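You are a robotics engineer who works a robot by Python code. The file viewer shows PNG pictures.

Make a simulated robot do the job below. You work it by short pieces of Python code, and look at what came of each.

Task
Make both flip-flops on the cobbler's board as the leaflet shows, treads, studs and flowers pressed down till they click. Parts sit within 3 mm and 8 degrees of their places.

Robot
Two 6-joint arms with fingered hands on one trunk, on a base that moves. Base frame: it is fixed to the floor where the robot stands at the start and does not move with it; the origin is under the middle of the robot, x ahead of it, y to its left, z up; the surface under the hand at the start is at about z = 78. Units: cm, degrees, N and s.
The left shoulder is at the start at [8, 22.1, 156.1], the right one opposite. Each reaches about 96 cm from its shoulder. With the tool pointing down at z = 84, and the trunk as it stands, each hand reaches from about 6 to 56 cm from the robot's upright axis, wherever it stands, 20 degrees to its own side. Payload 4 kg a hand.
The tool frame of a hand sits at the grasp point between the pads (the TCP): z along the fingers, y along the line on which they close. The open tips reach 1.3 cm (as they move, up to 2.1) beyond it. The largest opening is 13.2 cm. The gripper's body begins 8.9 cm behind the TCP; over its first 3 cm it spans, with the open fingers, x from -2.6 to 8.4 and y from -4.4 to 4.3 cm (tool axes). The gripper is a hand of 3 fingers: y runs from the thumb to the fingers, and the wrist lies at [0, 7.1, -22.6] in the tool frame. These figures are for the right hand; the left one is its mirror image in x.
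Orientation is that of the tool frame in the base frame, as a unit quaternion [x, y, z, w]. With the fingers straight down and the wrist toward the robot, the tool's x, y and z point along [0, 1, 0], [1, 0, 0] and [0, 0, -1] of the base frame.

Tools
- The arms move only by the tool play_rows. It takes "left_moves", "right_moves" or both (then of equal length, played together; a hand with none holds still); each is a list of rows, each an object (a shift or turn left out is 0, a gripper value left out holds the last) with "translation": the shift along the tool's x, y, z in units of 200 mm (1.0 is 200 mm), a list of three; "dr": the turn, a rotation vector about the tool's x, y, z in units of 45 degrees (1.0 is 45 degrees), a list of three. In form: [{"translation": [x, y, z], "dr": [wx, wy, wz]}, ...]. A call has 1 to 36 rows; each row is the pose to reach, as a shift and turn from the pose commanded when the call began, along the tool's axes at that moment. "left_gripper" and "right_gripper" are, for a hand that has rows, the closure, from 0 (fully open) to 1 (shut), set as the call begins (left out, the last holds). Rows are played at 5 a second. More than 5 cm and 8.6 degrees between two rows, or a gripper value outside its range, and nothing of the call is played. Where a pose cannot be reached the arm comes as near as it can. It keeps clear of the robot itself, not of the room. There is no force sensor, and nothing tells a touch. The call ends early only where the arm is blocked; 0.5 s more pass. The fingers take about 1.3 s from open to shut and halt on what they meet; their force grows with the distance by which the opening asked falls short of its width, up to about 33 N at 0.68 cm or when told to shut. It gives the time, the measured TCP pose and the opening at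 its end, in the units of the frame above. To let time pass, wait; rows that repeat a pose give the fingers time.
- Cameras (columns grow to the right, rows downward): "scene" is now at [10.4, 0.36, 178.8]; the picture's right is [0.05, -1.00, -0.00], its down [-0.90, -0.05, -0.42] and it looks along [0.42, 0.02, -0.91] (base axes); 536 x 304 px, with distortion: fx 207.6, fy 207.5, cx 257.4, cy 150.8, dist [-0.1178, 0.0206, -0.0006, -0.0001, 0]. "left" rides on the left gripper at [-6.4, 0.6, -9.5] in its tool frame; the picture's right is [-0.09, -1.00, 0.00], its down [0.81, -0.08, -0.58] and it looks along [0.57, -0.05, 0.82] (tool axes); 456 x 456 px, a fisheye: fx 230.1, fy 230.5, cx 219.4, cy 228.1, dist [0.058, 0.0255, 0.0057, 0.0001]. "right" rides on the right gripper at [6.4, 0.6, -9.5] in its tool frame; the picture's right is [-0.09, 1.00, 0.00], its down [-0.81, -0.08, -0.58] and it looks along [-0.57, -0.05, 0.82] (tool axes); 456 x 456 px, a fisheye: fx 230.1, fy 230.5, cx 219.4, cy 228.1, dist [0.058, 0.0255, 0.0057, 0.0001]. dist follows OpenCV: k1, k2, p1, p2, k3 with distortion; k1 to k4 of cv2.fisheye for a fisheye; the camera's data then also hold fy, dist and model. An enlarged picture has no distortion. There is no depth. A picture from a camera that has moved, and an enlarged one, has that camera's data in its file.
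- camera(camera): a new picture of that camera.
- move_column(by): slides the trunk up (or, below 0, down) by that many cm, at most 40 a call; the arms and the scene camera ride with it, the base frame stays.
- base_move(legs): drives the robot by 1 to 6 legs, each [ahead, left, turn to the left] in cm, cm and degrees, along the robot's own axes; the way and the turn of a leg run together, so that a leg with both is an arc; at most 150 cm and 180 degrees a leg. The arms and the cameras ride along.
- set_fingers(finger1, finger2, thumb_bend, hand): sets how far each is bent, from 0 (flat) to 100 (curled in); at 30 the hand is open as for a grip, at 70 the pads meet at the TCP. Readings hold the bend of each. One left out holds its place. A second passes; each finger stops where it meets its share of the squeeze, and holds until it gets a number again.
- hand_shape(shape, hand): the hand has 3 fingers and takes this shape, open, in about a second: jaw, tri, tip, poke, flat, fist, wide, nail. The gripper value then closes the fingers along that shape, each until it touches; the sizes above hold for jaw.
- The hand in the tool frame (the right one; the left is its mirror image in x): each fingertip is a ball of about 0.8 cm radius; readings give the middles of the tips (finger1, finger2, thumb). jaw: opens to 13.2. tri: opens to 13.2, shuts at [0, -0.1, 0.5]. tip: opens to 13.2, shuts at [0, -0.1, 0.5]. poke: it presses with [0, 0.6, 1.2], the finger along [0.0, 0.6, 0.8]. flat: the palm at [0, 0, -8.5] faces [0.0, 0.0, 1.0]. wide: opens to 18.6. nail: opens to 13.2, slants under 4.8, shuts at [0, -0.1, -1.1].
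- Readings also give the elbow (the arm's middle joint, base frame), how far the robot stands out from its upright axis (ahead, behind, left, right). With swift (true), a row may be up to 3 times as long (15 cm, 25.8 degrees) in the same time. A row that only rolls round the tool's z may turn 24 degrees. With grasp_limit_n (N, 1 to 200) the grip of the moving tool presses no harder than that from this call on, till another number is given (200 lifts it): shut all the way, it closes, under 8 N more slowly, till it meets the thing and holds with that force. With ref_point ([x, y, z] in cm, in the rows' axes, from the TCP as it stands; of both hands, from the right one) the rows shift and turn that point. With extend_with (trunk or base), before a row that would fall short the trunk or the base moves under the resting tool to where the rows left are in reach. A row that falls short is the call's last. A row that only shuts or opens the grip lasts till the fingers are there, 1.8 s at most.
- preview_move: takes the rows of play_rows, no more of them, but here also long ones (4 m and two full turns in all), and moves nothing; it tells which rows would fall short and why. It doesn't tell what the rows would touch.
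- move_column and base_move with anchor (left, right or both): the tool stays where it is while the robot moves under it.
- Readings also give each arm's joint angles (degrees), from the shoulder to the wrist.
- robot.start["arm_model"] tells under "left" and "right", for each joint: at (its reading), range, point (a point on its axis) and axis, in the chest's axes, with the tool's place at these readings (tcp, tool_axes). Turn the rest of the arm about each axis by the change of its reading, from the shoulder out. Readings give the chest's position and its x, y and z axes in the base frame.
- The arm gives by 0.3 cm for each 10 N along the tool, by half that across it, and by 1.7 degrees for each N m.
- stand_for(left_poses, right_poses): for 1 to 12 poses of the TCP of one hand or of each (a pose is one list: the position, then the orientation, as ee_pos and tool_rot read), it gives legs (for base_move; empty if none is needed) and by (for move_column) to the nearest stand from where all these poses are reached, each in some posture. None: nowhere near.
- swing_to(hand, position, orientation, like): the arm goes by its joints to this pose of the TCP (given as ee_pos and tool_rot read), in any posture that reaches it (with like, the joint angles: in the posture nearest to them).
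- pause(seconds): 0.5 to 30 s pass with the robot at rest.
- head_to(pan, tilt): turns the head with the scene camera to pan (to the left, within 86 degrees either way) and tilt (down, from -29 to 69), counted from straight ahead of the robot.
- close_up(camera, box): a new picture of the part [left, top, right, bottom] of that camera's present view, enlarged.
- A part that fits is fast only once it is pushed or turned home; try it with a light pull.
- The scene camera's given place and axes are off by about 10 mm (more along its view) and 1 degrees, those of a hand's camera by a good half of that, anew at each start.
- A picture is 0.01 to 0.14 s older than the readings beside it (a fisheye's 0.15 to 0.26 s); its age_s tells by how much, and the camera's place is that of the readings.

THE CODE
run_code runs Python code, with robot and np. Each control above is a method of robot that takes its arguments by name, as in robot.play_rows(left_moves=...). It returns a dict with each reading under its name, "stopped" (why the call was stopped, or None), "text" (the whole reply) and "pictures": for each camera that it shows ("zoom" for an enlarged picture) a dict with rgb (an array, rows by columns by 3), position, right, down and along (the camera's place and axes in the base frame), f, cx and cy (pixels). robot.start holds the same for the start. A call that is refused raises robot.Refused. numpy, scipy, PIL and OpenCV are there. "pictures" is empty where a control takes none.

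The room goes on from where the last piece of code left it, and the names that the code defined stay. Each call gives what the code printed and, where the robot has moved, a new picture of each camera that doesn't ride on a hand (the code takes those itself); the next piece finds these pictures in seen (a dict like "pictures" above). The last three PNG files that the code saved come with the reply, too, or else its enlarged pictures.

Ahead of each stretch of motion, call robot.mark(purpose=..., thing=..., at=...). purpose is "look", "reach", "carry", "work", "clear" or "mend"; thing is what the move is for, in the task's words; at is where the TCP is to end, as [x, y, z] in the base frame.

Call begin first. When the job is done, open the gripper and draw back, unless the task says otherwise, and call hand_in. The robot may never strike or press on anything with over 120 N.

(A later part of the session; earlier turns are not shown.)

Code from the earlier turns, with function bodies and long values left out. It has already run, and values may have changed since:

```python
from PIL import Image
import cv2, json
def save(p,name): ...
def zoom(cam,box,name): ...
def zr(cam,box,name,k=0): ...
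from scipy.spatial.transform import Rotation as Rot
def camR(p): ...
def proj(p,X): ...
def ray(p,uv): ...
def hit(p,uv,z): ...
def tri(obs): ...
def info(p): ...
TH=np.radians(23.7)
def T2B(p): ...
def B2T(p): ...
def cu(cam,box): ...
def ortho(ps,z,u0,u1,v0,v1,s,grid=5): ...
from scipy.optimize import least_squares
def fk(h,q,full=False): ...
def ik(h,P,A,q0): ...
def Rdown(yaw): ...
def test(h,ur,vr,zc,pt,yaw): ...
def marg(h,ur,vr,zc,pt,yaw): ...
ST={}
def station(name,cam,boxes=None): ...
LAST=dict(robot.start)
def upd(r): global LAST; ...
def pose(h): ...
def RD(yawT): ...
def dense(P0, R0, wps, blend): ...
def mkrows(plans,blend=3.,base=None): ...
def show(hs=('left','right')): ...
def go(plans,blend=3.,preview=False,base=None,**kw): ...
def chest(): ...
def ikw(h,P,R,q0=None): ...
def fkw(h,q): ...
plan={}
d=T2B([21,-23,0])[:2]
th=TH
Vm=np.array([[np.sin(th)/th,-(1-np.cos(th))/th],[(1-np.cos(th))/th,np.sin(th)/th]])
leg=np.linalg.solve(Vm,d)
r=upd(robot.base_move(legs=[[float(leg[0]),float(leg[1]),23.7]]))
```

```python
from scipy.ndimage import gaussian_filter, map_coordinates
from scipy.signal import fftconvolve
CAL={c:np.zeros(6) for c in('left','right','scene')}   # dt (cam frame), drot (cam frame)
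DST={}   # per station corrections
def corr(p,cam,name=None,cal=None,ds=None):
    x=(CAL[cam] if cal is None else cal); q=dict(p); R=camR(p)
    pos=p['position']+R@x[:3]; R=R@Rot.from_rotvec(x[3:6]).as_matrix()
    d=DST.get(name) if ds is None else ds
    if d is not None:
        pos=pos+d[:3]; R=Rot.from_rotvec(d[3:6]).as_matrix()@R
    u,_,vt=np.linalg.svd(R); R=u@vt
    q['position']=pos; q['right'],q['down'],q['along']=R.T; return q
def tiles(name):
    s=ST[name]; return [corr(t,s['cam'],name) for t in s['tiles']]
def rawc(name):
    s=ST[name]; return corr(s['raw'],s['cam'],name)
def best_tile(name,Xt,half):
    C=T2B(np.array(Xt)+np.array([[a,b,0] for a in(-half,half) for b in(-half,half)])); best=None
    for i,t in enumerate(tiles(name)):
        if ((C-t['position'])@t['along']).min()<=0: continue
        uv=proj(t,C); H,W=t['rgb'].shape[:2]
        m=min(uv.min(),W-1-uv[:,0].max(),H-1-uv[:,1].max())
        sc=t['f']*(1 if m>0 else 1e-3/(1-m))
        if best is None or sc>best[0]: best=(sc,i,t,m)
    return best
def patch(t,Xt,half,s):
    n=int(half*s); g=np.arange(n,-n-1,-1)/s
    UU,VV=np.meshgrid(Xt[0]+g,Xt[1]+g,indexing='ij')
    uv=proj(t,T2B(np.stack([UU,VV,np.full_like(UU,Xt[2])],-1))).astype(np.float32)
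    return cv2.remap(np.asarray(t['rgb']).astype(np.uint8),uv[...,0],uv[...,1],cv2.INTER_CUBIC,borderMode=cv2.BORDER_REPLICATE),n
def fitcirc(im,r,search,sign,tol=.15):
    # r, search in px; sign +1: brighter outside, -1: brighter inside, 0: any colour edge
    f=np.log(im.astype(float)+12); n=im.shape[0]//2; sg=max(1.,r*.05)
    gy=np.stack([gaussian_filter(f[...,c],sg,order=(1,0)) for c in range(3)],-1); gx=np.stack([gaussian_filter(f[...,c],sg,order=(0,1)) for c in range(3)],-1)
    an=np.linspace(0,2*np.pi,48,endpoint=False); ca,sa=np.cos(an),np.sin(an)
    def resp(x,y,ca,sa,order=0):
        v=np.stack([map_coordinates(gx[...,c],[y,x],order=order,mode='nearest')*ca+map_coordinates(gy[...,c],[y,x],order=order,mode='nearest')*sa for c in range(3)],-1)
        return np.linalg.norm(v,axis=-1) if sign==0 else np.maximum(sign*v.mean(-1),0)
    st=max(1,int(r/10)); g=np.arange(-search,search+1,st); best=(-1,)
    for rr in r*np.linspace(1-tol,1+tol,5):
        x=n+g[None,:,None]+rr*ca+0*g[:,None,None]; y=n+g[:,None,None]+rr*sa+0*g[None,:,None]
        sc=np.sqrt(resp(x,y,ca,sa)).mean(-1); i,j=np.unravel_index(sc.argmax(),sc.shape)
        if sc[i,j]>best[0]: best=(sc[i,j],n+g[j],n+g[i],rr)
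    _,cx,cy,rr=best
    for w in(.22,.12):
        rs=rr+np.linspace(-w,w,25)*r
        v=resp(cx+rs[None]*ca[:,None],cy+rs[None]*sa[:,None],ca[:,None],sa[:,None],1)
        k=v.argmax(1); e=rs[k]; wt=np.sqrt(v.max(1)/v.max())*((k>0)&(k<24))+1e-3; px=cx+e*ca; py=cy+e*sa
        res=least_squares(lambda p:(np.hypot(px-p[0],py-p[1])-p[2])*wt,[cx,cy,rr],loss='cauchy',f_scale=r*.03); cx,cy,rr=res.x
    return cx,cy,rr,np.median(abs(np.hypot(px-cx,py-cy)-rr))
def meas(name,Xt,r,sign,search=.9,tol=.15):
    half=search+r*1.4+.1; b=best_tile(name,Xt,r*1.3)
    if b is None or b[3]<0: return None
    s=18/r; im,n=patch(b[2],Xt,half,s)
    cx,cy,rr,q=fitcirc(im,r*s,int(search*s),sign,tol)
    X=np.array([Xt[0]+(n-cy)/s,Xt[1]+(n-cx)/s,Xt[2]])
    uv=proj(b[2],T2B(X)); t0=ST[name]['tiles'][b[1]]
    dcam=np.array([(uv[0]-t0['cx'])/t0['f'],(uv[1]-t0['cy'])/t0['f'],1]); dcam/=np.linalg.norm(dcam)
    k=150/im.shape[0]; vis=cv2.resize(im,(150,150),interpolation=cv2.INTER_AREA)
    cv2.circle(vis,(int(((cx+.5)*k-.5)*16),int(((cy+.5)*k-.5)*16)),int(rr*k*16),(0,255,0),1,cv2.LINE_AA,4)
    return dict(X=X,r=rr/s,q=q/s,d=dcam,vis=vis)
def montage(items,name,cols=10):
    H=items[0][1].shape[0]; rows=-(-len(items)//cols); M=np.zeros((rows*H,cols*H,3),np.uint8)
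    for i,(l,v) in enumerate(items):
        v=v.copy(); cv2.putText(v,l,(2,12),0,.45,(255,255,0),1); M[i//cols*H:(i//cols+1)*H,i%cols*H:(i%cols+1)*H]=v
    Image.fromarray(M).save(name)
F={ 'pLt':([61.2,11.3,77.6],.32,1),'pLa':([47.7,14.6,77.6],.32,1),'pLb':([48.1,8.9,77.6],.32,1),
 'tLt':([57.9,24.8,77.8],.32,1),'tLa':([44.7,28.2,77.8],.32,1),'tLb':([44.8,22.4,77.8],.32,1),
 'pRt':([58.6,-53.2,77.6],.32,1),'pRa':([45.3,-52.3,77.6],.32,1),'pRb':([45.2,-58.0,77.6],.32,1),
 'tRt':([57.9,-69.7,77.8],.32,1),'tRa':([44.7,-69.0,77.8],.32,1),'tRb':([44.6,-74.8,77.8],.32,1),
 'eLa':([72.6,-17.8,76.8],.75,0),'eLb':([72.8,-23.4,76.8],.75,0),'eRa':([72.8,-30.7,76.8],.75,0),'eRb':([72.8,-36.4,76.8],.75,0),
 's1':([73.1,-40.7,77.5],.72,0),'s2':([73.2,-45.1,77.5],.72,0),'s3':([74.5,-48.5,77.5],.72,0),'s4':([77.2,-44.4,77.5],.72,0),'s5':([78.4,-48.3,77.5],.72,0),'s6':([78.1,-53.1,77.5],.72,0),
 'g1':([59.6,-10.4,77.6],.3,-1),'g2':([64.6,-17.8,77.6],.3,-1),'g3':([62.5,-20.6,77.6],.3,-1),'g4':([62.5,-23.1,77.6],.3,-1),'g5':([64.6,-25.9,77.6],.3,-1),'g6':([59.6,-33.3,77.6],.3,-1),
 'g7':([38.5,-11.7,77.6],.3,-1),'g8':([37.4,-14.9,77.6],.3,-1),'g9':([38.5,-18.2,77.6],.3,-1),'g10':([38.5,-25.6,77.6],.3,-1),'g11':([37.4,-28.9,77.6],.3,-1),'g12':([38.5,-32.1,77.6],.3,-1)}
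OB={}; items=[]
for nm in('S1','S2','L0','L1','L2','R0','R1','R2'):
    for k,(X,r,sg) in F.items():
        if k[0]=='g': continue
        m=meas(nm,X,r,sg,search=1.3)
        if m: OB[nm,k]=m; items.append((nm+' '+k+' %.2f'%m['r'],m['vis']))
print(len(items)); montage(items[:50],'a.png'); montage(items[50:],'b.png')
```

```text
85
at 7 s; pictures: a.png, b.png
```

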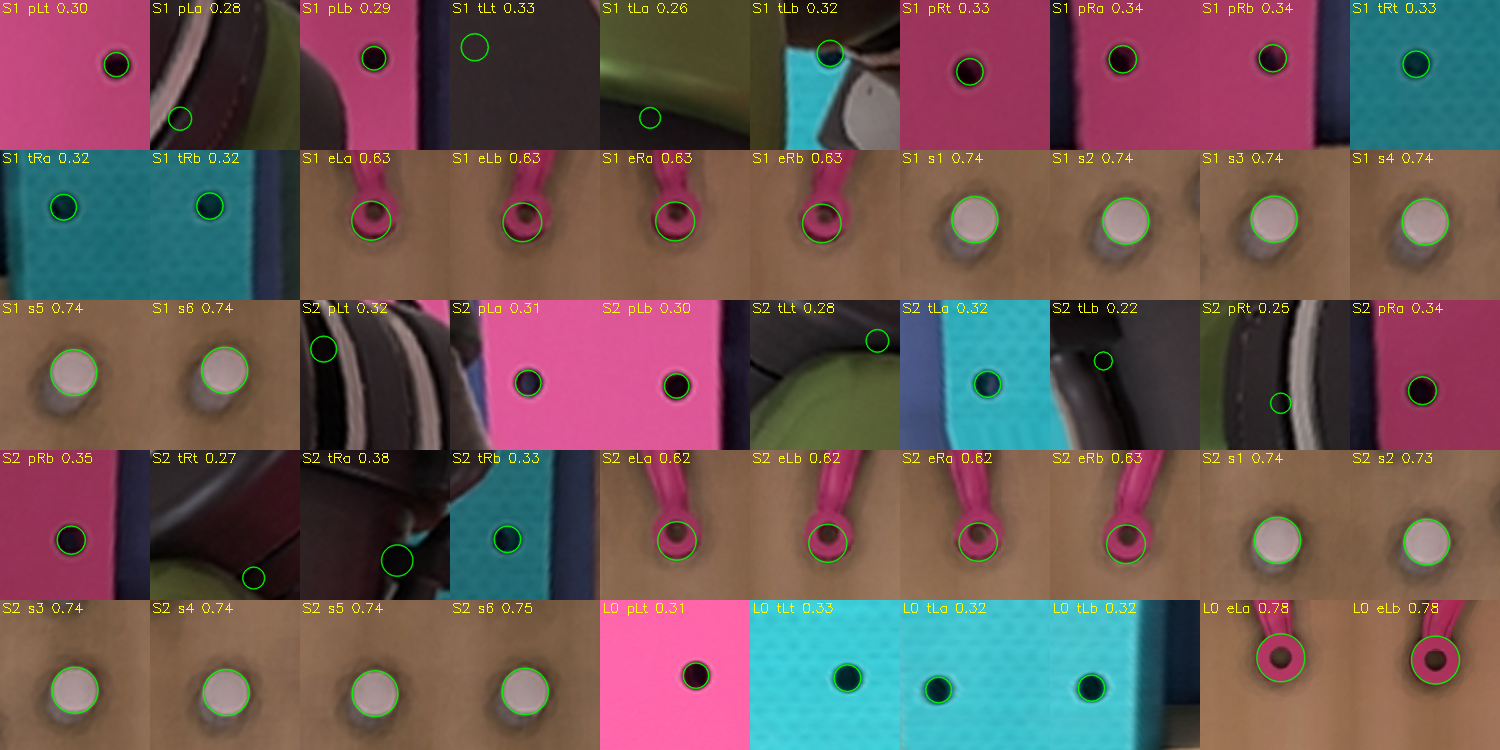

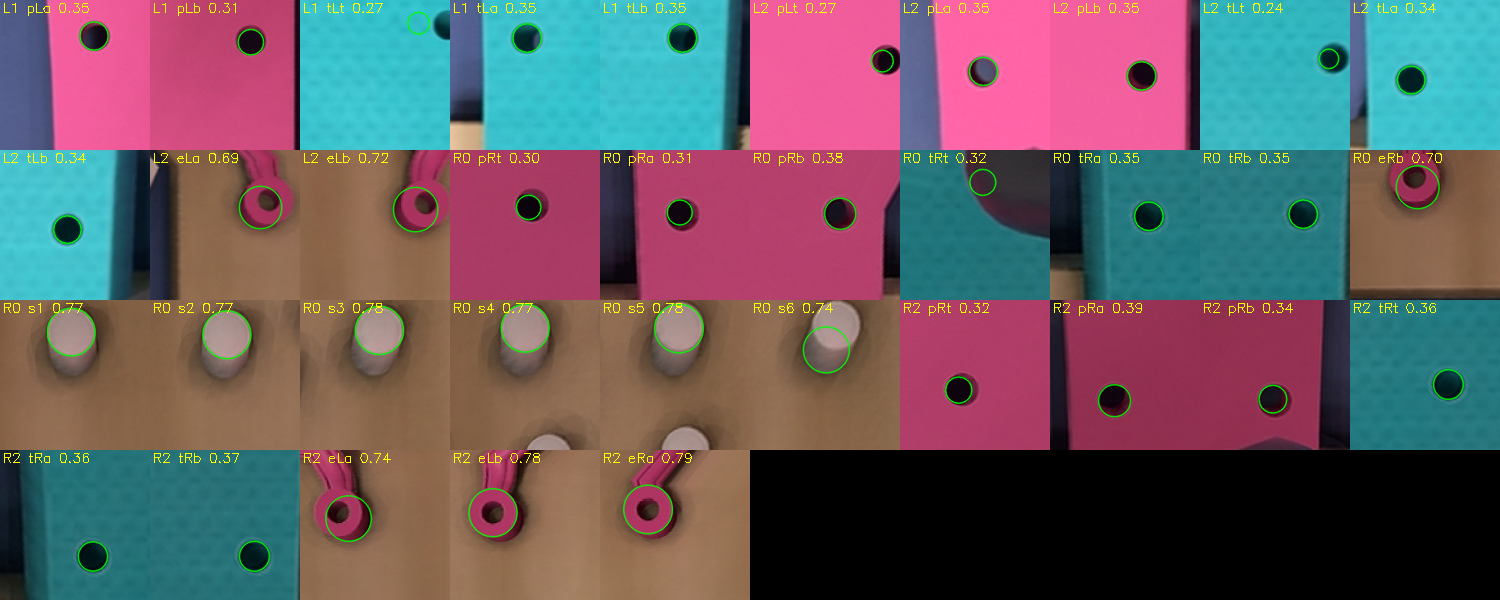

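```python
def fitcirc(im,r,search,sign,tol=.15):
    f=im.astype(float); n=im.shape[0]//2; sg=max(1.,r*.045)
    if sign in('pink+','pink-'):
        f=np.repeat(((f[...,0]-f[...,1])/(f[...,0]+f[...,1]+10)*200)[...,None],3,-1); sign=1 if sign[-1]=='+' else -1
    gy=np.stack([gaussian_filter(f[...,c],sg,order=(1,0)) for c in range(3)],-1); gx=np.stack([gaussian_filter(f[...,c],sg,order=(0,1)) for c in range(3)],-1)
    an=np.linspace(0,2*np.pi,48,endpoint=False); ca,sa=np.cos(an),np.sin(an)
    def resp(x,y,ca,sa,order=0):
        v=np.stack([map_coordinates(gx[...,c],[y,x],order=order,mode='nearest')*ca+map_coordinates(gy[...,c],[y,x],order=order,mode='nearest')*sa for c in range(3)],-1)
        return np.linalg.norm(v,axis=-1) if sign==0 else np.maximum(sign*v.mean(-1),0)
    g=np.arange(-search,search+1,1); best=(-1,)
    for rr in r*np.linspace(1-tol,1+tol,3):
        x=n+g[None,:,None]+rr*ca+0*g[:,None,None]; y=n+g[:,None,None]+rr*sa+0*g[None,:,None]
        sc=np.sqrt(resp(x,y,ca,sa)).mean(-1); i,j=np.unravel_index(sc.argmax(),sc.shape)
        if sc[i,j]>best[0]: best=(sc[i,j],n+g[j],n+g[i],rr)
    _,cx,cy,rr=best
    for w in(.14,.1):
        rs=rr+np.linspace(-w,w,25)*r
        v=resp(cx+rs[None]*ca[:,None],cy+rs[None]*sa[:,None],ca[:,None],sa[:,None],1)
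        k=v.argmax(1); e=rs[k]; wt=np.sqrt(v.max(1)/(v.max()+1e-9))*((k>0)&(k<24))+1e-3; px=cx+e*ca; py=cy+e*sa
        res=least_squares(lambda p:np.r_[(np.hypot(px-p[0],py-p[1])-p[2])*wt,(p[2]-rr)*.5],[cx,cy,rr],loss='cauchy',f_scale=r*.03); cx,cy,rr=res.x
    return cx,cy,rr,np.median(abs(np.hypot(px-cx,py-cy)-rr))
bad={('S1','pLa'),('S1','tLt'),('S1','tLa'),('S1','tLb'),('S2','pLt'),('S2','tLt'),('S2','tLb'),('S2','pRt'),('S2','tRt'),('S2','tRa'),('R0','tRt')}
for k in list(F):
    if k[0] in'pt': F[k]=(F[k][0],.36,1)
    if k[0]=='e': F[k]=(F[k][0],.35,1)
    if k[0]=='s': F[k]=(F[k][0],.75,-1)
F['pLt']=([61.5,10.5,77.6],.36,1); F['tLt']=([58.2,24.0,77.8],.36,1)
OB={}; items=[]
for nm in('S1','S2','L0','L1','L2','R0','R1','R2'):
    for k,(X,r,sg) in F.items():
        if k[0]=='g' or (nm,k) in bad: continue
        m=meas(nm,X,r,sg,search=1.5,tol=.06)
        if m: OB[nm,k]=m; items.append((nm+' '+k+' %.2f'%m['r'],m['vis']))
print(len(items)); montage(items,'a.png')
PT={k:np.array(v[0],float) for k,v in F.items()}
def BA(keys=None,sp=.06,sr=.15,extra=None,verbose=True,fixcal=False):
    obs=[(nm,k) for nm,k in OB if keys is None or (nm,k) in keys]
    from collections import Counter
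    cnt=Counter(k for _,k in obs); obs=[o for o in obs if cnt[o[1]]>=2]
    ks=sorted({k for _,k in obs}); ns=sorted({n for n,_ in obs}); cams=['left','right','scene']
    x0=np.r_[np.concatenate([CAL[c] for c in cams]),np.concatenate([DST.get(n,np.zeros(6)) for n in ns]),np.concatenate([PT[k] for k in ks])]
    by={n:([ks.index(k) for m,k in obs if m==n],np.array([OB[m,k]['d'] for m,k in obs if m==n]),np.array([OB[m,k].get('w',1.) for m,k in obs if m==n])) for n in ns}
    def unpack(x): return {c:x[6*i:6*i+6] for i,c in enumerate(cams)},{n:x[18+6*i:24+6*i] for i,n in enumerate(ns)},x[18+6*len(ns):].reshape(-1,3)
    def f(x,raw=False):
        cal,ds,X=unpack(x); out=[]; Xb=T2B(X)
        for n in ns:
            cam=ST[n]['cam']; p=corr(ST[n]['raw'],cam,cal=cal[cam],ds=ds[n]); idx,d,w=by[n]
            dw=d@camR(p).T; e=np.cross(Xb[idx]-p['position'],dw)
            if raw: out+= [(n,ks[i],np.linalg.norm(v)) for i,v in zip(idx,e)]; continue
            dist=np.linalg.norm(Xb[idx]-p['position'],axis=1)[:,None]
            e=e*w[:,None]/(0.008+0.0003*dist); e=e/np.sqrt(np.sqrt(1+(e**2).sum(1,keepdims=True)/4)); out.append(e.ravel())
        if raw: return out
        for c in cams: out.append(cal[c]/np.r_[[.7 if c=='scene' else .4]*3,[np.radians(.8 if c=='scene' else .5)]*3])
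        for n in ns: out.append(ds[n]/np.r_[[sp]*3,[np.radians(sr)]*3])
        if extra: out.append(extra(cal,ds,dict(zip(ks,X))))
        return np.concatenate(out)
    res=least_squares(f,x0,x_scale='jac'); cal,ds,X=unpack(res.x)
    CAL.update(cal); DST.update(ds); PT.update(dict(zip(ks,X)))
    sd=np.sqrt(np.diag(np.linalg.inv(res.jac.T@res.jac)))
    if verbose:
        for i,c in enumerate(cams): print(c,cal[c][:3].round(2),np.degrees(cal[c][3:]).round(2),'sd',sd[6*i:6*i+3].round(2),np.degrees(sd[6*i+3:6*i+6]).round(2))
        for n in ns: print(n,ds[n][:3].round(2),np.degrees(ds[n][3:]).round(2),end=' | ')
        rr=f(res.x,True); print('\nmed',np.median([r[2] for r in rr]).round(3),'worst',[(a,b,round(c,2)) for a,b,c in sorted(rr,key=lambda r:-r[2])[:6]])
    return ks
ks=BA()
for k in ks: print(k,PT[k].round(2))
```

```text
76
left [-0.28  0.28 -0.33] [0.72 0.15 0.23] sd [0.09 0.17 0.18] [0.15 0.17 0.15]
right [ 0.36 -0.36 -0.2 ] [-0.04 -0.93 -0.17] sd [0.1  0.15 0.2 ] [0.21 0.18 0.18]
scene [ 0.63 -1.08  1.04] [-0.05 -0.27  0.4 ] sd [0.31 0.28 0.33] [0.18 0.2  0.18]
L0 [ 0.01  0.02 -0.07] [ 0.05 -0.1   0.09] | L1 [ 0.02 -0.04  0.04] [-0.01 -0.12 -0.01] | L2 [-0.03  0.07  0.04] [-0.08 -0.07 -0.06] | R0 [-0.04 -0.   -0.06] [-0.08  0.1  -0.01] | R2 [ 0.03 -0.04  0.06] [ 0.01 -0.09 -0.03] | S1 [0.01 0.   0.  ] [0.04 0.03 0.  ] | S2 [ 0.   -0.01 -0.01] [-0.01 -0.04 -0.01] | 
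med 0.01 worst [('L2', 'eLb', np.float64(0.36)), ('L2', 'eLa', np.float64(0.29)), ('S2', 'eRa', np.float64(0.04)), ('S1', 'eRa', np.float64(0.04)), ('S1', 's6', np.float64(0.04)), ('S1', 'tRt', np.float64(0.03))]
eLa [ 72.89 -18.07  78.55]
eLb [ 72.99 -23.6   78.5 ]
eRa [ 73.04 -30.71  78.41]
eRb [ 72.89 -36.28  78.46]
pLa [48.69 13.71 79.56]
pLb [48.96  8.17 79.6 ]
pLt [61.64  9.43 79.57]
pRa [ 45.85 -51.52  79.29]
pRb [ 45.75 -57.04  79.29]
pRt [ 58.49 -52.28  79.5 ]
s1 [ 73.05 -40.49  79.  ]
s2 [ 73.05 -44.79  78.97]
s3 [ 74.38 -48.07  78.93]
s4 [ 76.96 -44.11  78.96]
s5 [ 78.11 -47.9   78.91]
s6 [ 77.86 -52.61  78.86]
tLa [45.79 26.82 79.8 ]
tLb [45.88 21.27 79.82]
tLt [58.58 22.07 79.84]
tRa [ 45.18 -67.46  79.57]
tRb [ 45.09 -73.    79.54]
tRt [ 57.83 -68.19  79.71]
at 7 s; pictures: a.png
```

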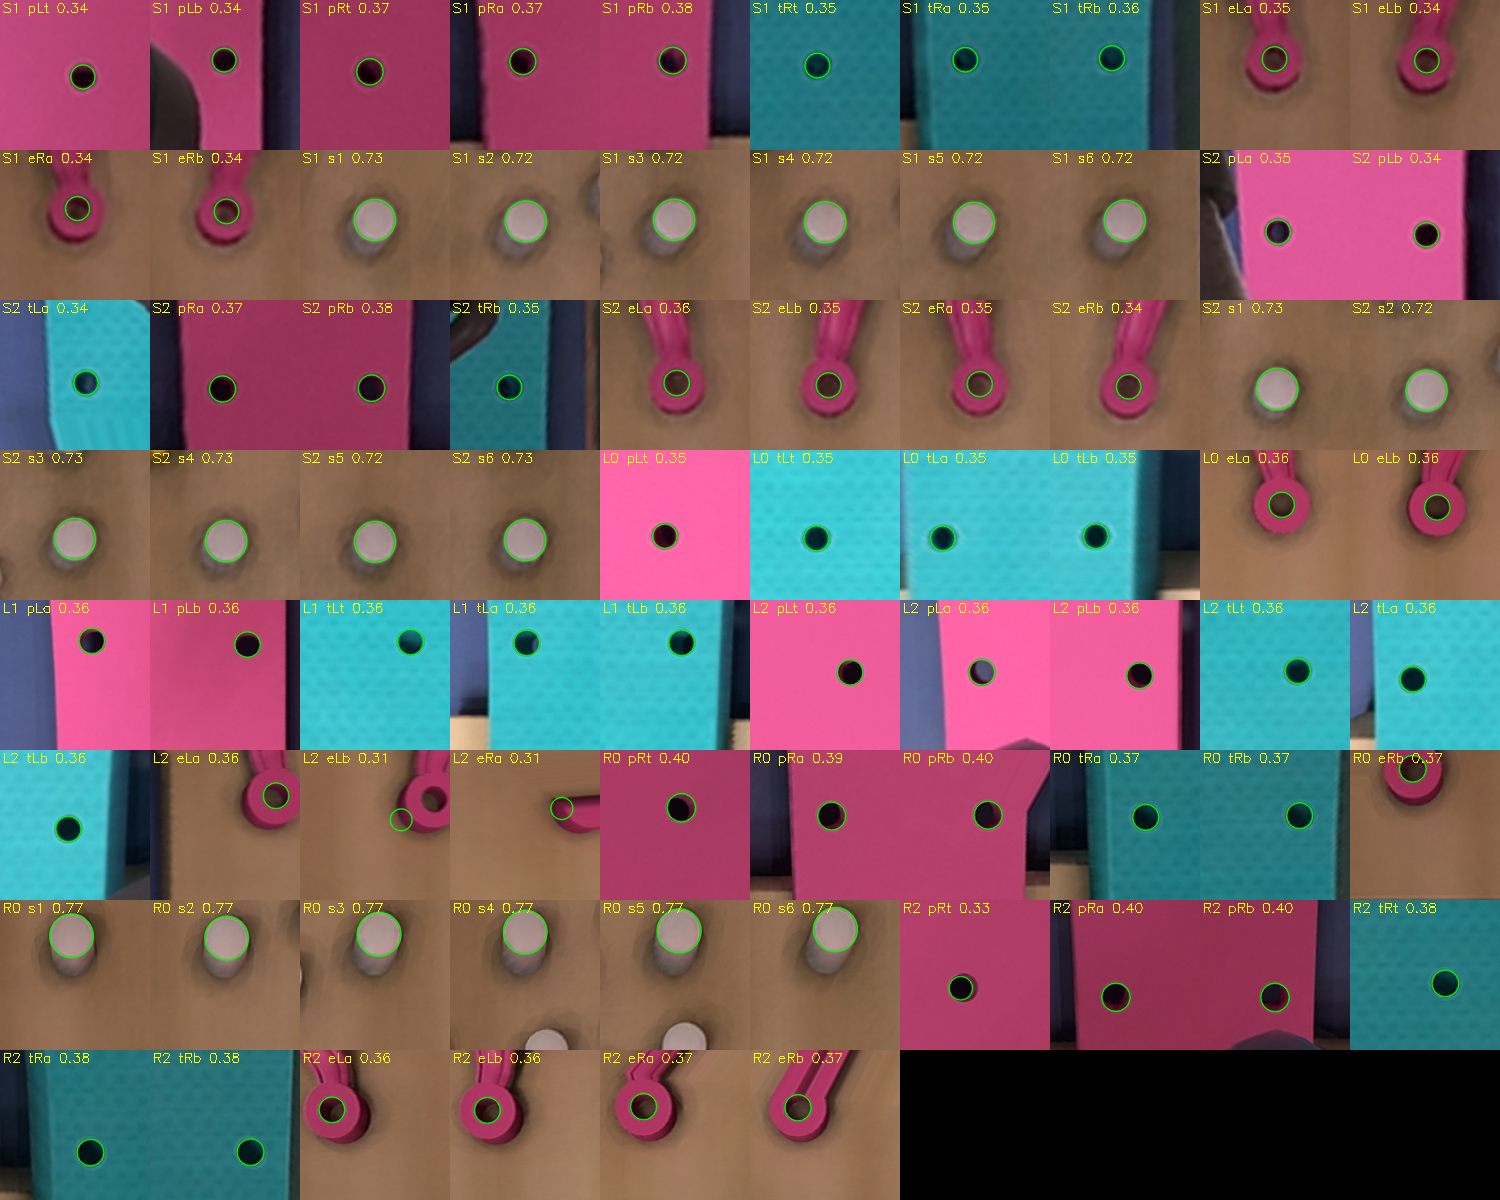

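```python
bad|={('L2','eRa')}
for k in F:
    if k[0]=='g': PT[k]=np.array([F[k][0][0]+.3,-21.9+(F[k][0][1]+21.9)*.975,79.6])
    if k[0]=='p': F[k]=(F[k][0],.35,1)
    if k[0]=='t': F[k]=(F[k][0],.33,1)
    if k[0]=='s': F[k]=(F[k][0],.72,-1)
    if k[0]=='e': F[k]=(F[k][0],.34,1)
OB={}; items=[]; gi=[]
for nm in('S1','S2','L0','L1','L2','R0','R1','R2'):
    for k,(X,r,sg) in F.items():
        if (nm,k) in bad: continue
        m=meas(nm,PT[k],r,sg,search=.7 if k[0]=='g' else .3,tol=.06 if k[0]!='g' else .2)
        if m:
            if k[0]!='g': OB[nm,k]=m; items.append((nm+' '+k+' %.2f'%m['r'],m['vis']))
            else: gi.append((nm+' '+k+' %.2f'%m['r'],m['vis']))
montage(items,'a.png'); montage(gi,'b.png')
def level(cal,ds,X):
    out=[]
    for g in 'ptse':
        z=np.array([v[2] for k,v in X.items() if k[0]==g]); out.append((z-z.mean())/.03)
    return np.concatenate(out)
ks=BA(extra=level)
for k in ks: print(k,PT[k].round(2),end=';')
def tipview(h,size=44):
    P,R=pose(h); raw=corr(robot.camera(camera=h)['pictures'][h],h); out=[]
    for tp in LAST[h+'_fingertips']:
        C=P+R@np.array(tp); uv=proj(raw,C); z=corr(cu(h,[uv[0]-size,uv[1]-size,uv[0]+size,uv[1]+size]),h)
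        d=C-z['position']; D=np.linalg.norm(d); d/=D; a=np.cross(d,[0,0,1]); a/=np.linalg.norm(a); b=np.cross(d,a); im=(255*(np.asarray(z['rgb'])/255.)**.6).astype(np.uint8)
        for t in np.linspace(0,2*np.pi,40):
            q=proj(z,C+.8*(a*np.cos(t)+b*np.sin(t))); cv2.circle(im,(int(round(q[0])),int(round(q[1]))),1,(0,255,0),-1)
        out.append(im)
    return np.hstack(out)
Image.fromarray(np.vstack([tipview('left'),tipview('right')])).save('c.png')
```

```text
left [-0.23  0.11 -0.27] [0.6  0.03 0.17] sd [0.09 0.17 0.17] [0.14 0.15 0.14]
right [ 0.23 -0.36 -0.37] [-0.22 -0.83 -0.05] sd [0.09 0.15 0.19] [0.16 0.16 0.17]
scene [ 0.39 -0.91  1.04] [ 0.05 -0.15  0.37] sd [0.28 0.26 0.33] [0.17 0.18 0.17]
L0 [-0.    0.02 -0.02] [0.06 0.02 0.02] | L1 [ 0.02 -0.04  0.04] [ 0.02 -0.13  0.  ] | L2 [-0.02  0.05 -0.02] [-0.01  0.   -0.  ] | R0 [-0.03 -0.   -0.07] [-0.04  0.07 -0.  ] | R2 [ 0.03 -0.03  0.07] [ 0.01 -0.02 -0.04] | S1 [ 0.  0. -0.] [0.04 0.02 0.01] | S2 [ 0.01 -0.   -0.  ] [-0.02 -0.03 -0.02] | 
med 0.007 worst [('L2', 'eLb', np.float64(0.59)), ('S1', 'eLa', np.float64(0.03)), ('L2', 'eLa', np.float64(0.03)), ('S2', 'eRb', np.float64(0.03)), ('S1', 's1', np.float64(0.03)), ('S1', 'tRt', np.float64(0.03))]
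eLa [ 72.88 -18.06  78.64];eLb [ 72.97 -23.57  78.61];eRa [ 72.95 -30.72  78.63];eRb [ 72.86 -36.25  78.63];pLa [48.73 13.71 79.49];pLb [49.    8.18 79.5 ];pLt [61.65  9.42 79.49];pRa [ 45.83 -51.44  79.49];pRb [ 45.72 -56.97  79.49];pRt [ 58.51 -52.32  79.5 ];s1 [ 73.02 -40.46  79.17];s2 [ 73.01 -44.75  79.17];s3 [ 74.31 -48.02  79.17];s4 [ 76.91 -44.08  79.17];s5 [ 78.03 -47.85  79.17];s6 [ 77.75 -52.53  79.16];tLa [45.83 26.78 79.79];tLb [45.92 21.24 79.79];tLt [58.59 22.05 79.79];tRa [ 45.15 -67.39  79.79];tRb [ 45.06 -72.91  79.79];tRt [ 57.82 -68.22  79.8 ];
at 7 s; pictures: a.png, b.png, c.png
```

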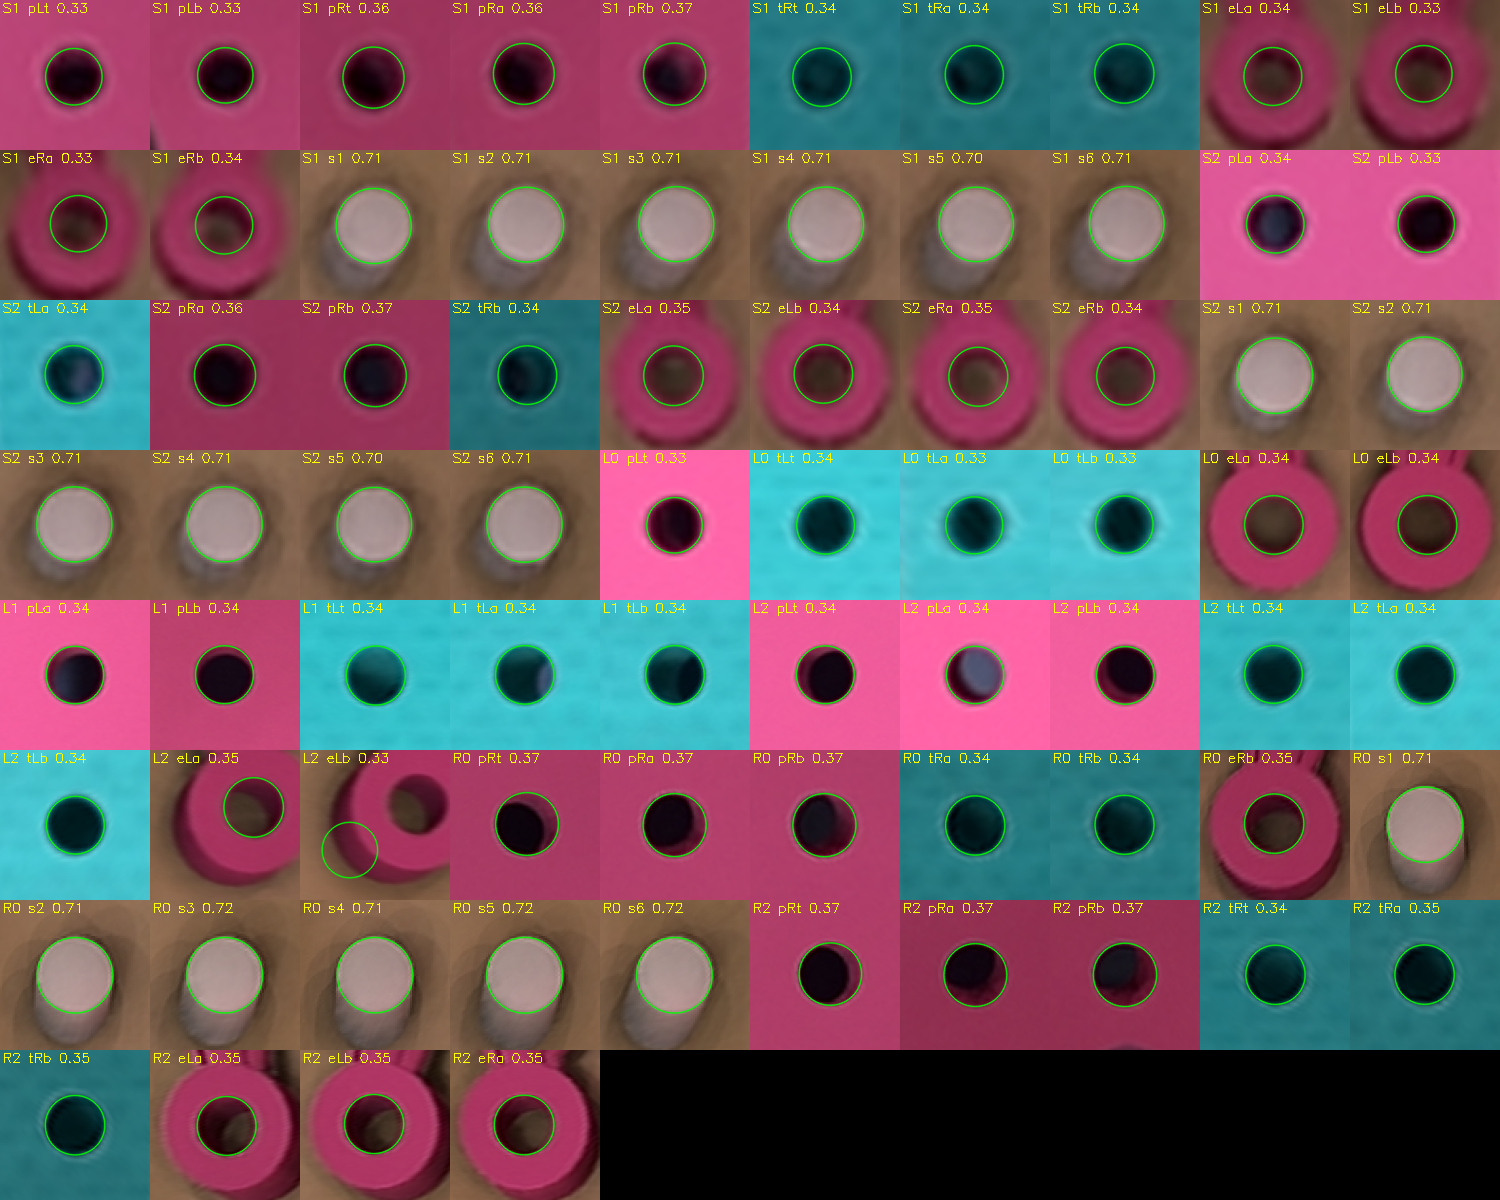

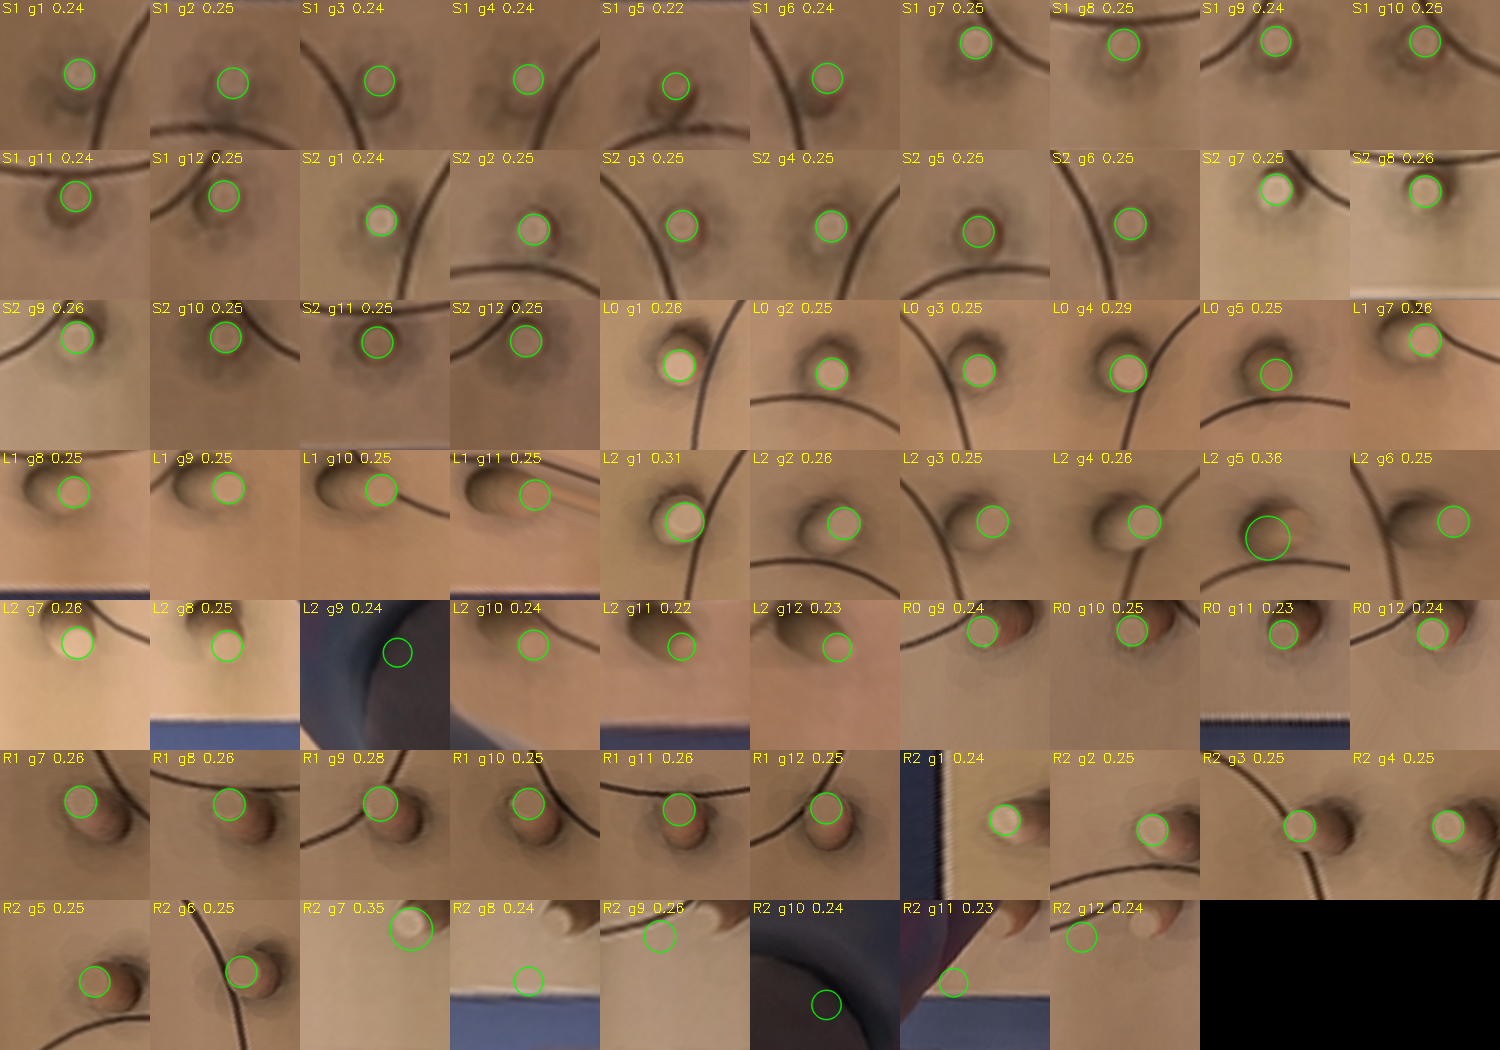

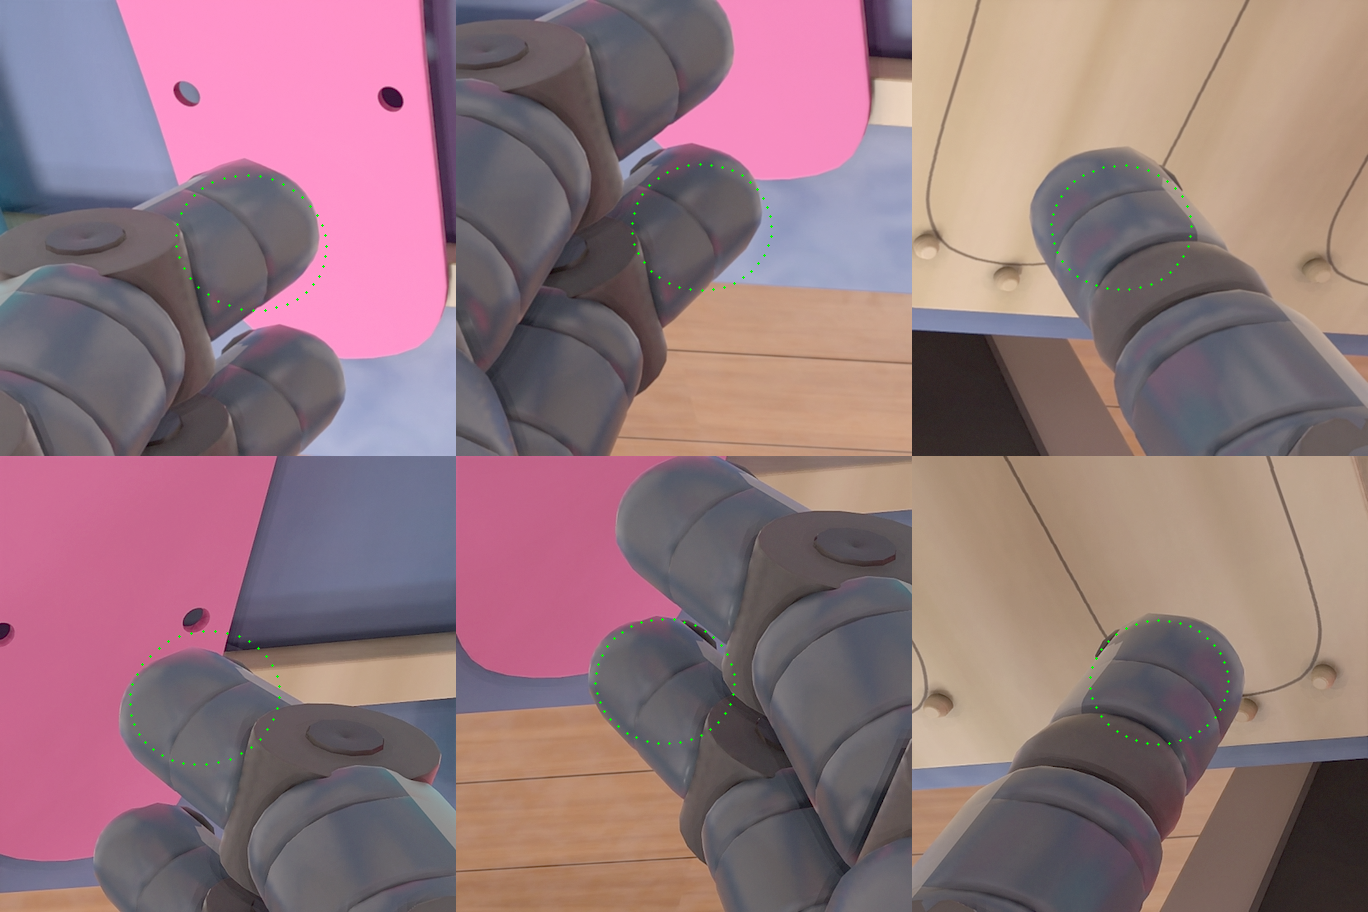

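```python
bad|={('L2','eLb'),('L2','g9'),('R2','g10'),('R2','g11')}
OB.pop(('L2','eLb'),None)
def remeas(names,keys,search=.25,fn=None,tol=.06,store=True,cols=10):
    items=[]
    for nm in names:
        for k in keys:
            if (nm,k) in bad: continue
            m=meas(nm,PT[k],F[k][1],F[k][2],search=search,tol=tol)
            if m:
                if store: OB[nm,k]=m
                items.append((nm+' '+k+' %.2f'%m['r'],m['vis']))
    if fn and items: montage(items,fn,cols)
    return items
G=[k for k in F if k[0]=='g']
for k in G: F[k]=(F[k][0],.25,-1)
remeas(['S1','S2','L0','L1','R0','R1'],G,search=.8)
def level(cal,ds,X):
    out=[]
    for g in 'ptseg':
        z=np.array([v[2] for k,v in X.items() if k[0]==g]); out.append((z-z.mean())/.03)
    return np.concatenate(out)
ks=BA(extra=level,verbose=False)
remeas(['S1','S2','L0','L1','L2','R0','R1','R2'],G,search=.2,fn='a.png')
ks=BA(extra=level)
for k in ks: print(k,PT[k].round(2),end=';')
Image.fromarray(np.hstack([ortho([rawc('L2')]+tiles('L2'),79.5,34,67,-24,6,22),ortho([rawc('R2')]+tiles('R2'),79.5,34,67,-50,-20,22)])).save('b.png')
```

```text
left [-0.24  0.21 -0.36] [0.55 0.05 0.11] sd [0.08 0.14 0.15] [0.11 0.12 0.12]
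right [ 0.16 -0.35 -0.5 ] [-0.27 -0.73 -0.09] sd [0.07 0.13 0.17] [0.11 0.12 0.13]
scene [ 0.24 -1.03  0.96] [ 0.01 -0.1   0.3 ] sd [0.17 0.16 0.27] [0.13 0.14 0.15]
L0 [-0.02  0.03 -0.02] [0.05 0.04 0.01] | L1 [ 0.02 -0.04  0.06] [ 0.   -0.12  0.  ] | L2 [-0.02  0.07 -0.05] [0.02 0.03 0.01] | R0 [-0.04 -0.01 -0.09] [-0.06  0.04 -0.01] | R1 [ 0.03  0.   -0.  ] [-0.06 -0.1   0.03] | R2 [ 0.02 -0.05  0.09] [ 0.05  0.09 -0.05] | S1 [-0.    0.01 -0.  ] [ 0.03  0.02 -0.01] | S2 [ 0.02 -0.01 -0.  ] [-0.01 -0.03 -0.  ] | 
med 0.008 worst [('S1', 'pLt', np.float64(0.03)), ('S1', 'g3', np.float64(0.03)), ('S1', 'eRa', np.float64(0.03)), ('S1', 'g11', np.float64(0.03)), ('S1', 's1', np.float64(0.02)), ('S2', 'eRb', np.float64(0.02))]
eLa [ 72.84 -17.99  78.74];eLb [ 72.93 -23.51  78.74];eRa [ 72.92 -30.65  78.74];eRb [ 72.85 -36.18  78.75];g1 [ 59.99 -10.72  79.57];g10 [ 39.41 -25.48  79.58];g11 [ 38.25 -28.72  79.55];g12 [ 39.37 -31.84  79.56];g2 [ 64.87 -17.99  79.58];g3 [ 62.83 -20.67  79.57];g4 [ 62.81 -23.11  79.58];g5 [ 64.86 -25.8   79.55];g6 [ 59.97 -33.04  79.59];g7 [ 39.39 -11.91  79.59];g8 [ 38.26 -15.01  79.58];g9 [ 39.43 -18.26  79.57];pLa [48.67 13.72 79.64];pLb [48.95  8.2  79.65];pLt [61.58  9.45 79.64];pRa [ 45.85 -51.4   79.64];pRb [ 45.74 -56.92  79.64];pRt [ 58.51 -52.25  79.65];s1 [ 73.01 -40.39  79.29];s2 [ 73.01 -44.68  79.29];s3 [ 74.32 -47.95  79.29];s4 [ 76.91 -44.    79.29];s5 [ 78.03 -47.77  79.29];s6 [ 77.77 -52.46  79.29];tLa [45.76 26.78 79.95];tLb [45.85 21.25 79.94];tLt [58.51 22.06 79.94];tRa [ 45.19 -67.35  79.94];tRb [ 45.1  -72.88  79.94];tRt [ 57.85 -68.14  79.95];
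at 7 s; pictures: a.png, b.png
```

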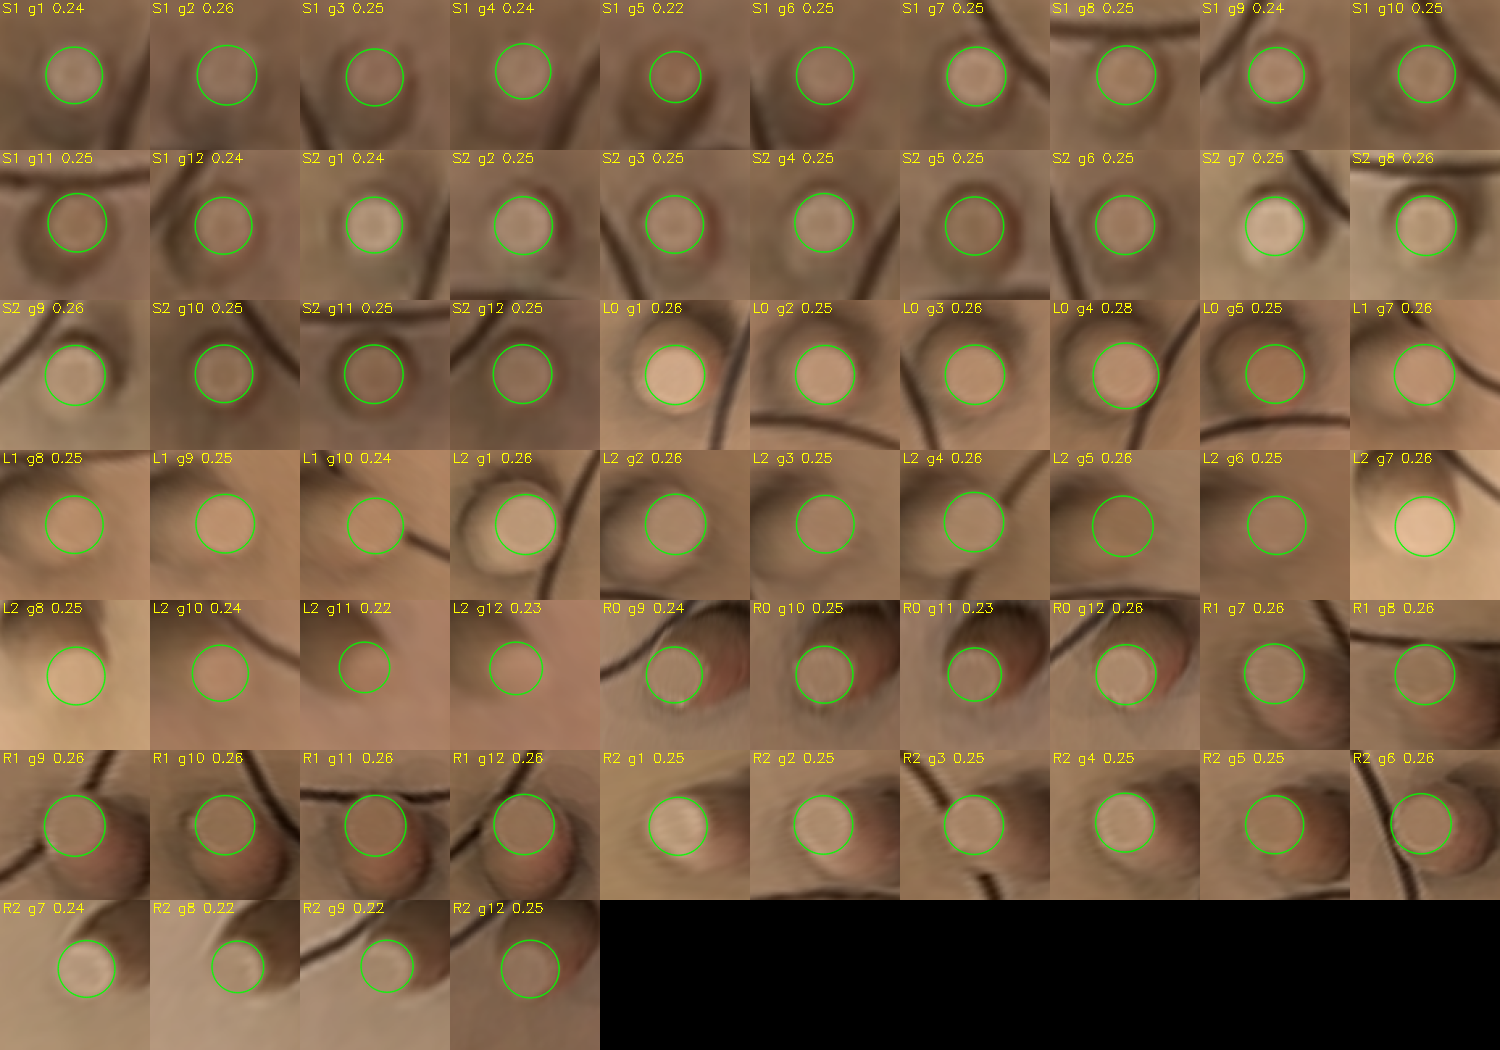

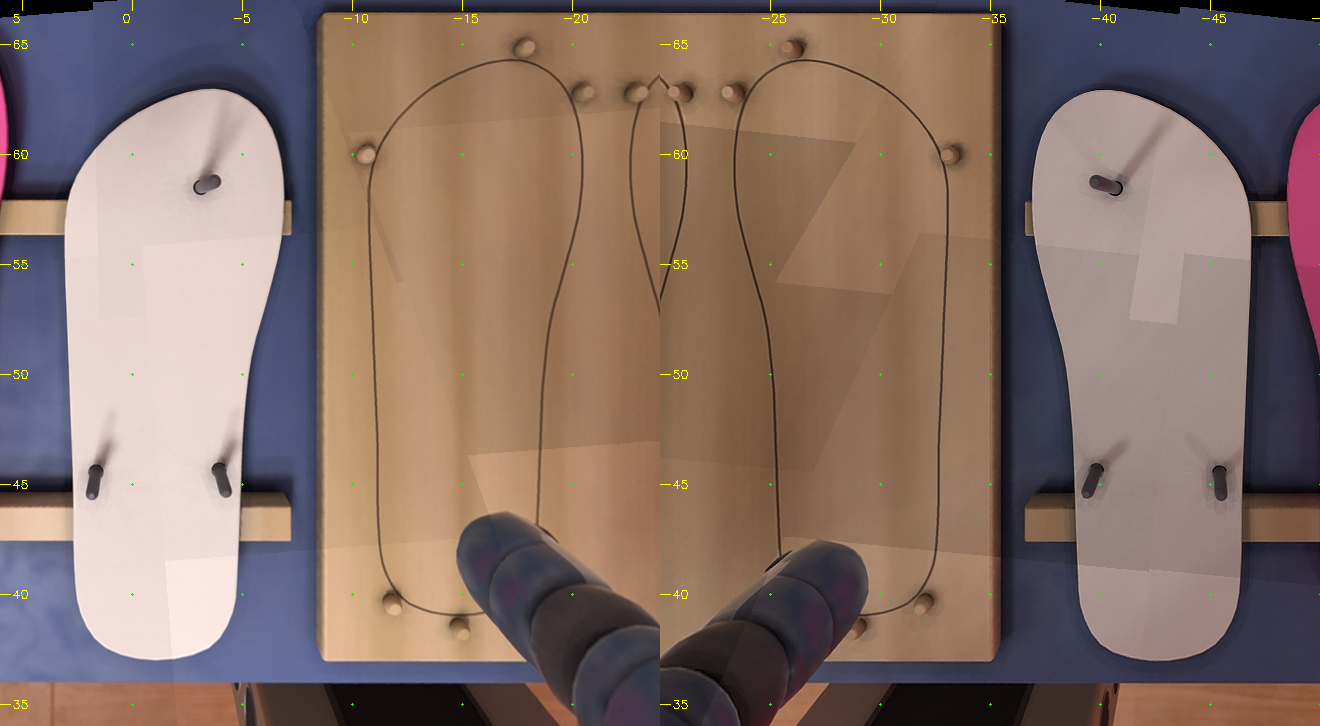

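```python
def sweep(names,uv,zs,half=1.5,s=25):
    sc=[]
    bt=[best_tile(n,[uv[0],uv[1],np.mean(zs)],half) for n in names]
    for z in zs:
        ims=[]
        for b in bt:
            g=np.log(patch(b[2],[uv[0],uv[1],z],half,s)[0].astype(float)+10); g=gaussian_filter(g,(1.5,1.5,0))-gaussian_filter(g,(5,5,0)); g=g.ravel(); ims.append(g/np.linalg.norm(g))
        sc.append(np.mean([ims[i]@ims[j] for i in range(len(ims)) for j in range(i)]))
    return round(zs[int(np.argmax(sc))],2),round(max(sc),2)
zs=np.arange(77,81,.04)
print('board',sweep(['L2','R2'],[57,-21.9],zs,2),sweep(['L2','R2','S2'],[50,-25],zs),sweep(['L2','R2','S2'],[50,-18.7],zs),sweep(['L2','R2','S2'],[63,-29],zs))
print('whiteL',sweep(['L2','S2'],[37.2,-1],zs,1),sweep(['L2','S2'],[50,-5.3],zs,1),sweep(['L2','L0'],[58,3.1],zs,1),sweep(['L2','L1'],[40,-4.8],zs,1))
print('whiteR',sweep(['R2','R0'],[37.1,-42.5],zs,1),sweep(['R2','R0'],[48,-46.5],zs,1),sweep(['R2','S2'],[50,-38.5],zs,1),sweep(['R2','R0'],[62,-43],zs,1))
print('batten',sweep(['L2','S2'],[42.5,-7],zs,.8),sweep(['R2','R0'],[42.5,-48.5],zs,.8),sweep(['R2','R0'],[42.5,-62],zs,.8))
print('table edge',sweep(['L2','S2'],[36,-6],zs,.8),sweep(['R2','R0'],[36,-48.5],zs,.8),sweep(['R2','L1'],[36,-6],zs,.8))
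items=[]
for nm,k,X in [(n,k,X) for n in('L0','L1','L2','S1','S2') for k,X in (('t',[58.5,-3.1,79.5]),('a',[45.6,1.7,79.5]),('b',[45.7,-3.9,79.5]))]+[(n,k,X) for n in('R0','R2','S1','S2') for k,X in (('t',[58.45,-40.7,79.5]),('a',[45.65,-39.85,79.5]),('b',[45.55,-45.4,79.5]))]:
    b=best_tile(nm,X,1)
    if b and b[3]>0: items.append((nm+k,patch(b[2],X,3,40)[0]))
montage(items,'a.png',6)
```

```text
board (np.float64(79.08), np.float64(0.98)) (np.float64(79.08), np.float64(0.98)) (np.float64(79.08), np.float64(0.98)) (np.float64(79.08), np.float64(0.99))
whiteL (np.float64(79.76), np.float64(0.95)) (np.float64(79.6), np.float64(0.93)) (np.float64(79.64), np.float64(0.39)) (np.float64(79.84), np.float64(0.99))
whiteR (np.float64(79.88), np.float64(0.82)) (np.float64(79.76), np.float64(0.98)) (np.float64(79.6), np.float64(0.98)) (np.float64(79.92), np.float64(0.99))
batten (np.float64(79.04), np.float64(0.79)) (np.float64(79.24), np.float64(0.99)) (np.float64(78.4), np.float64(0.77))
table edge (np.float64(77.88), np.float64(0.31)) (np.float64(78.76), np.float64(0.49)) (np.float64(77.36), np.float64(0.22))
at 7 s; pictures: a.png
```

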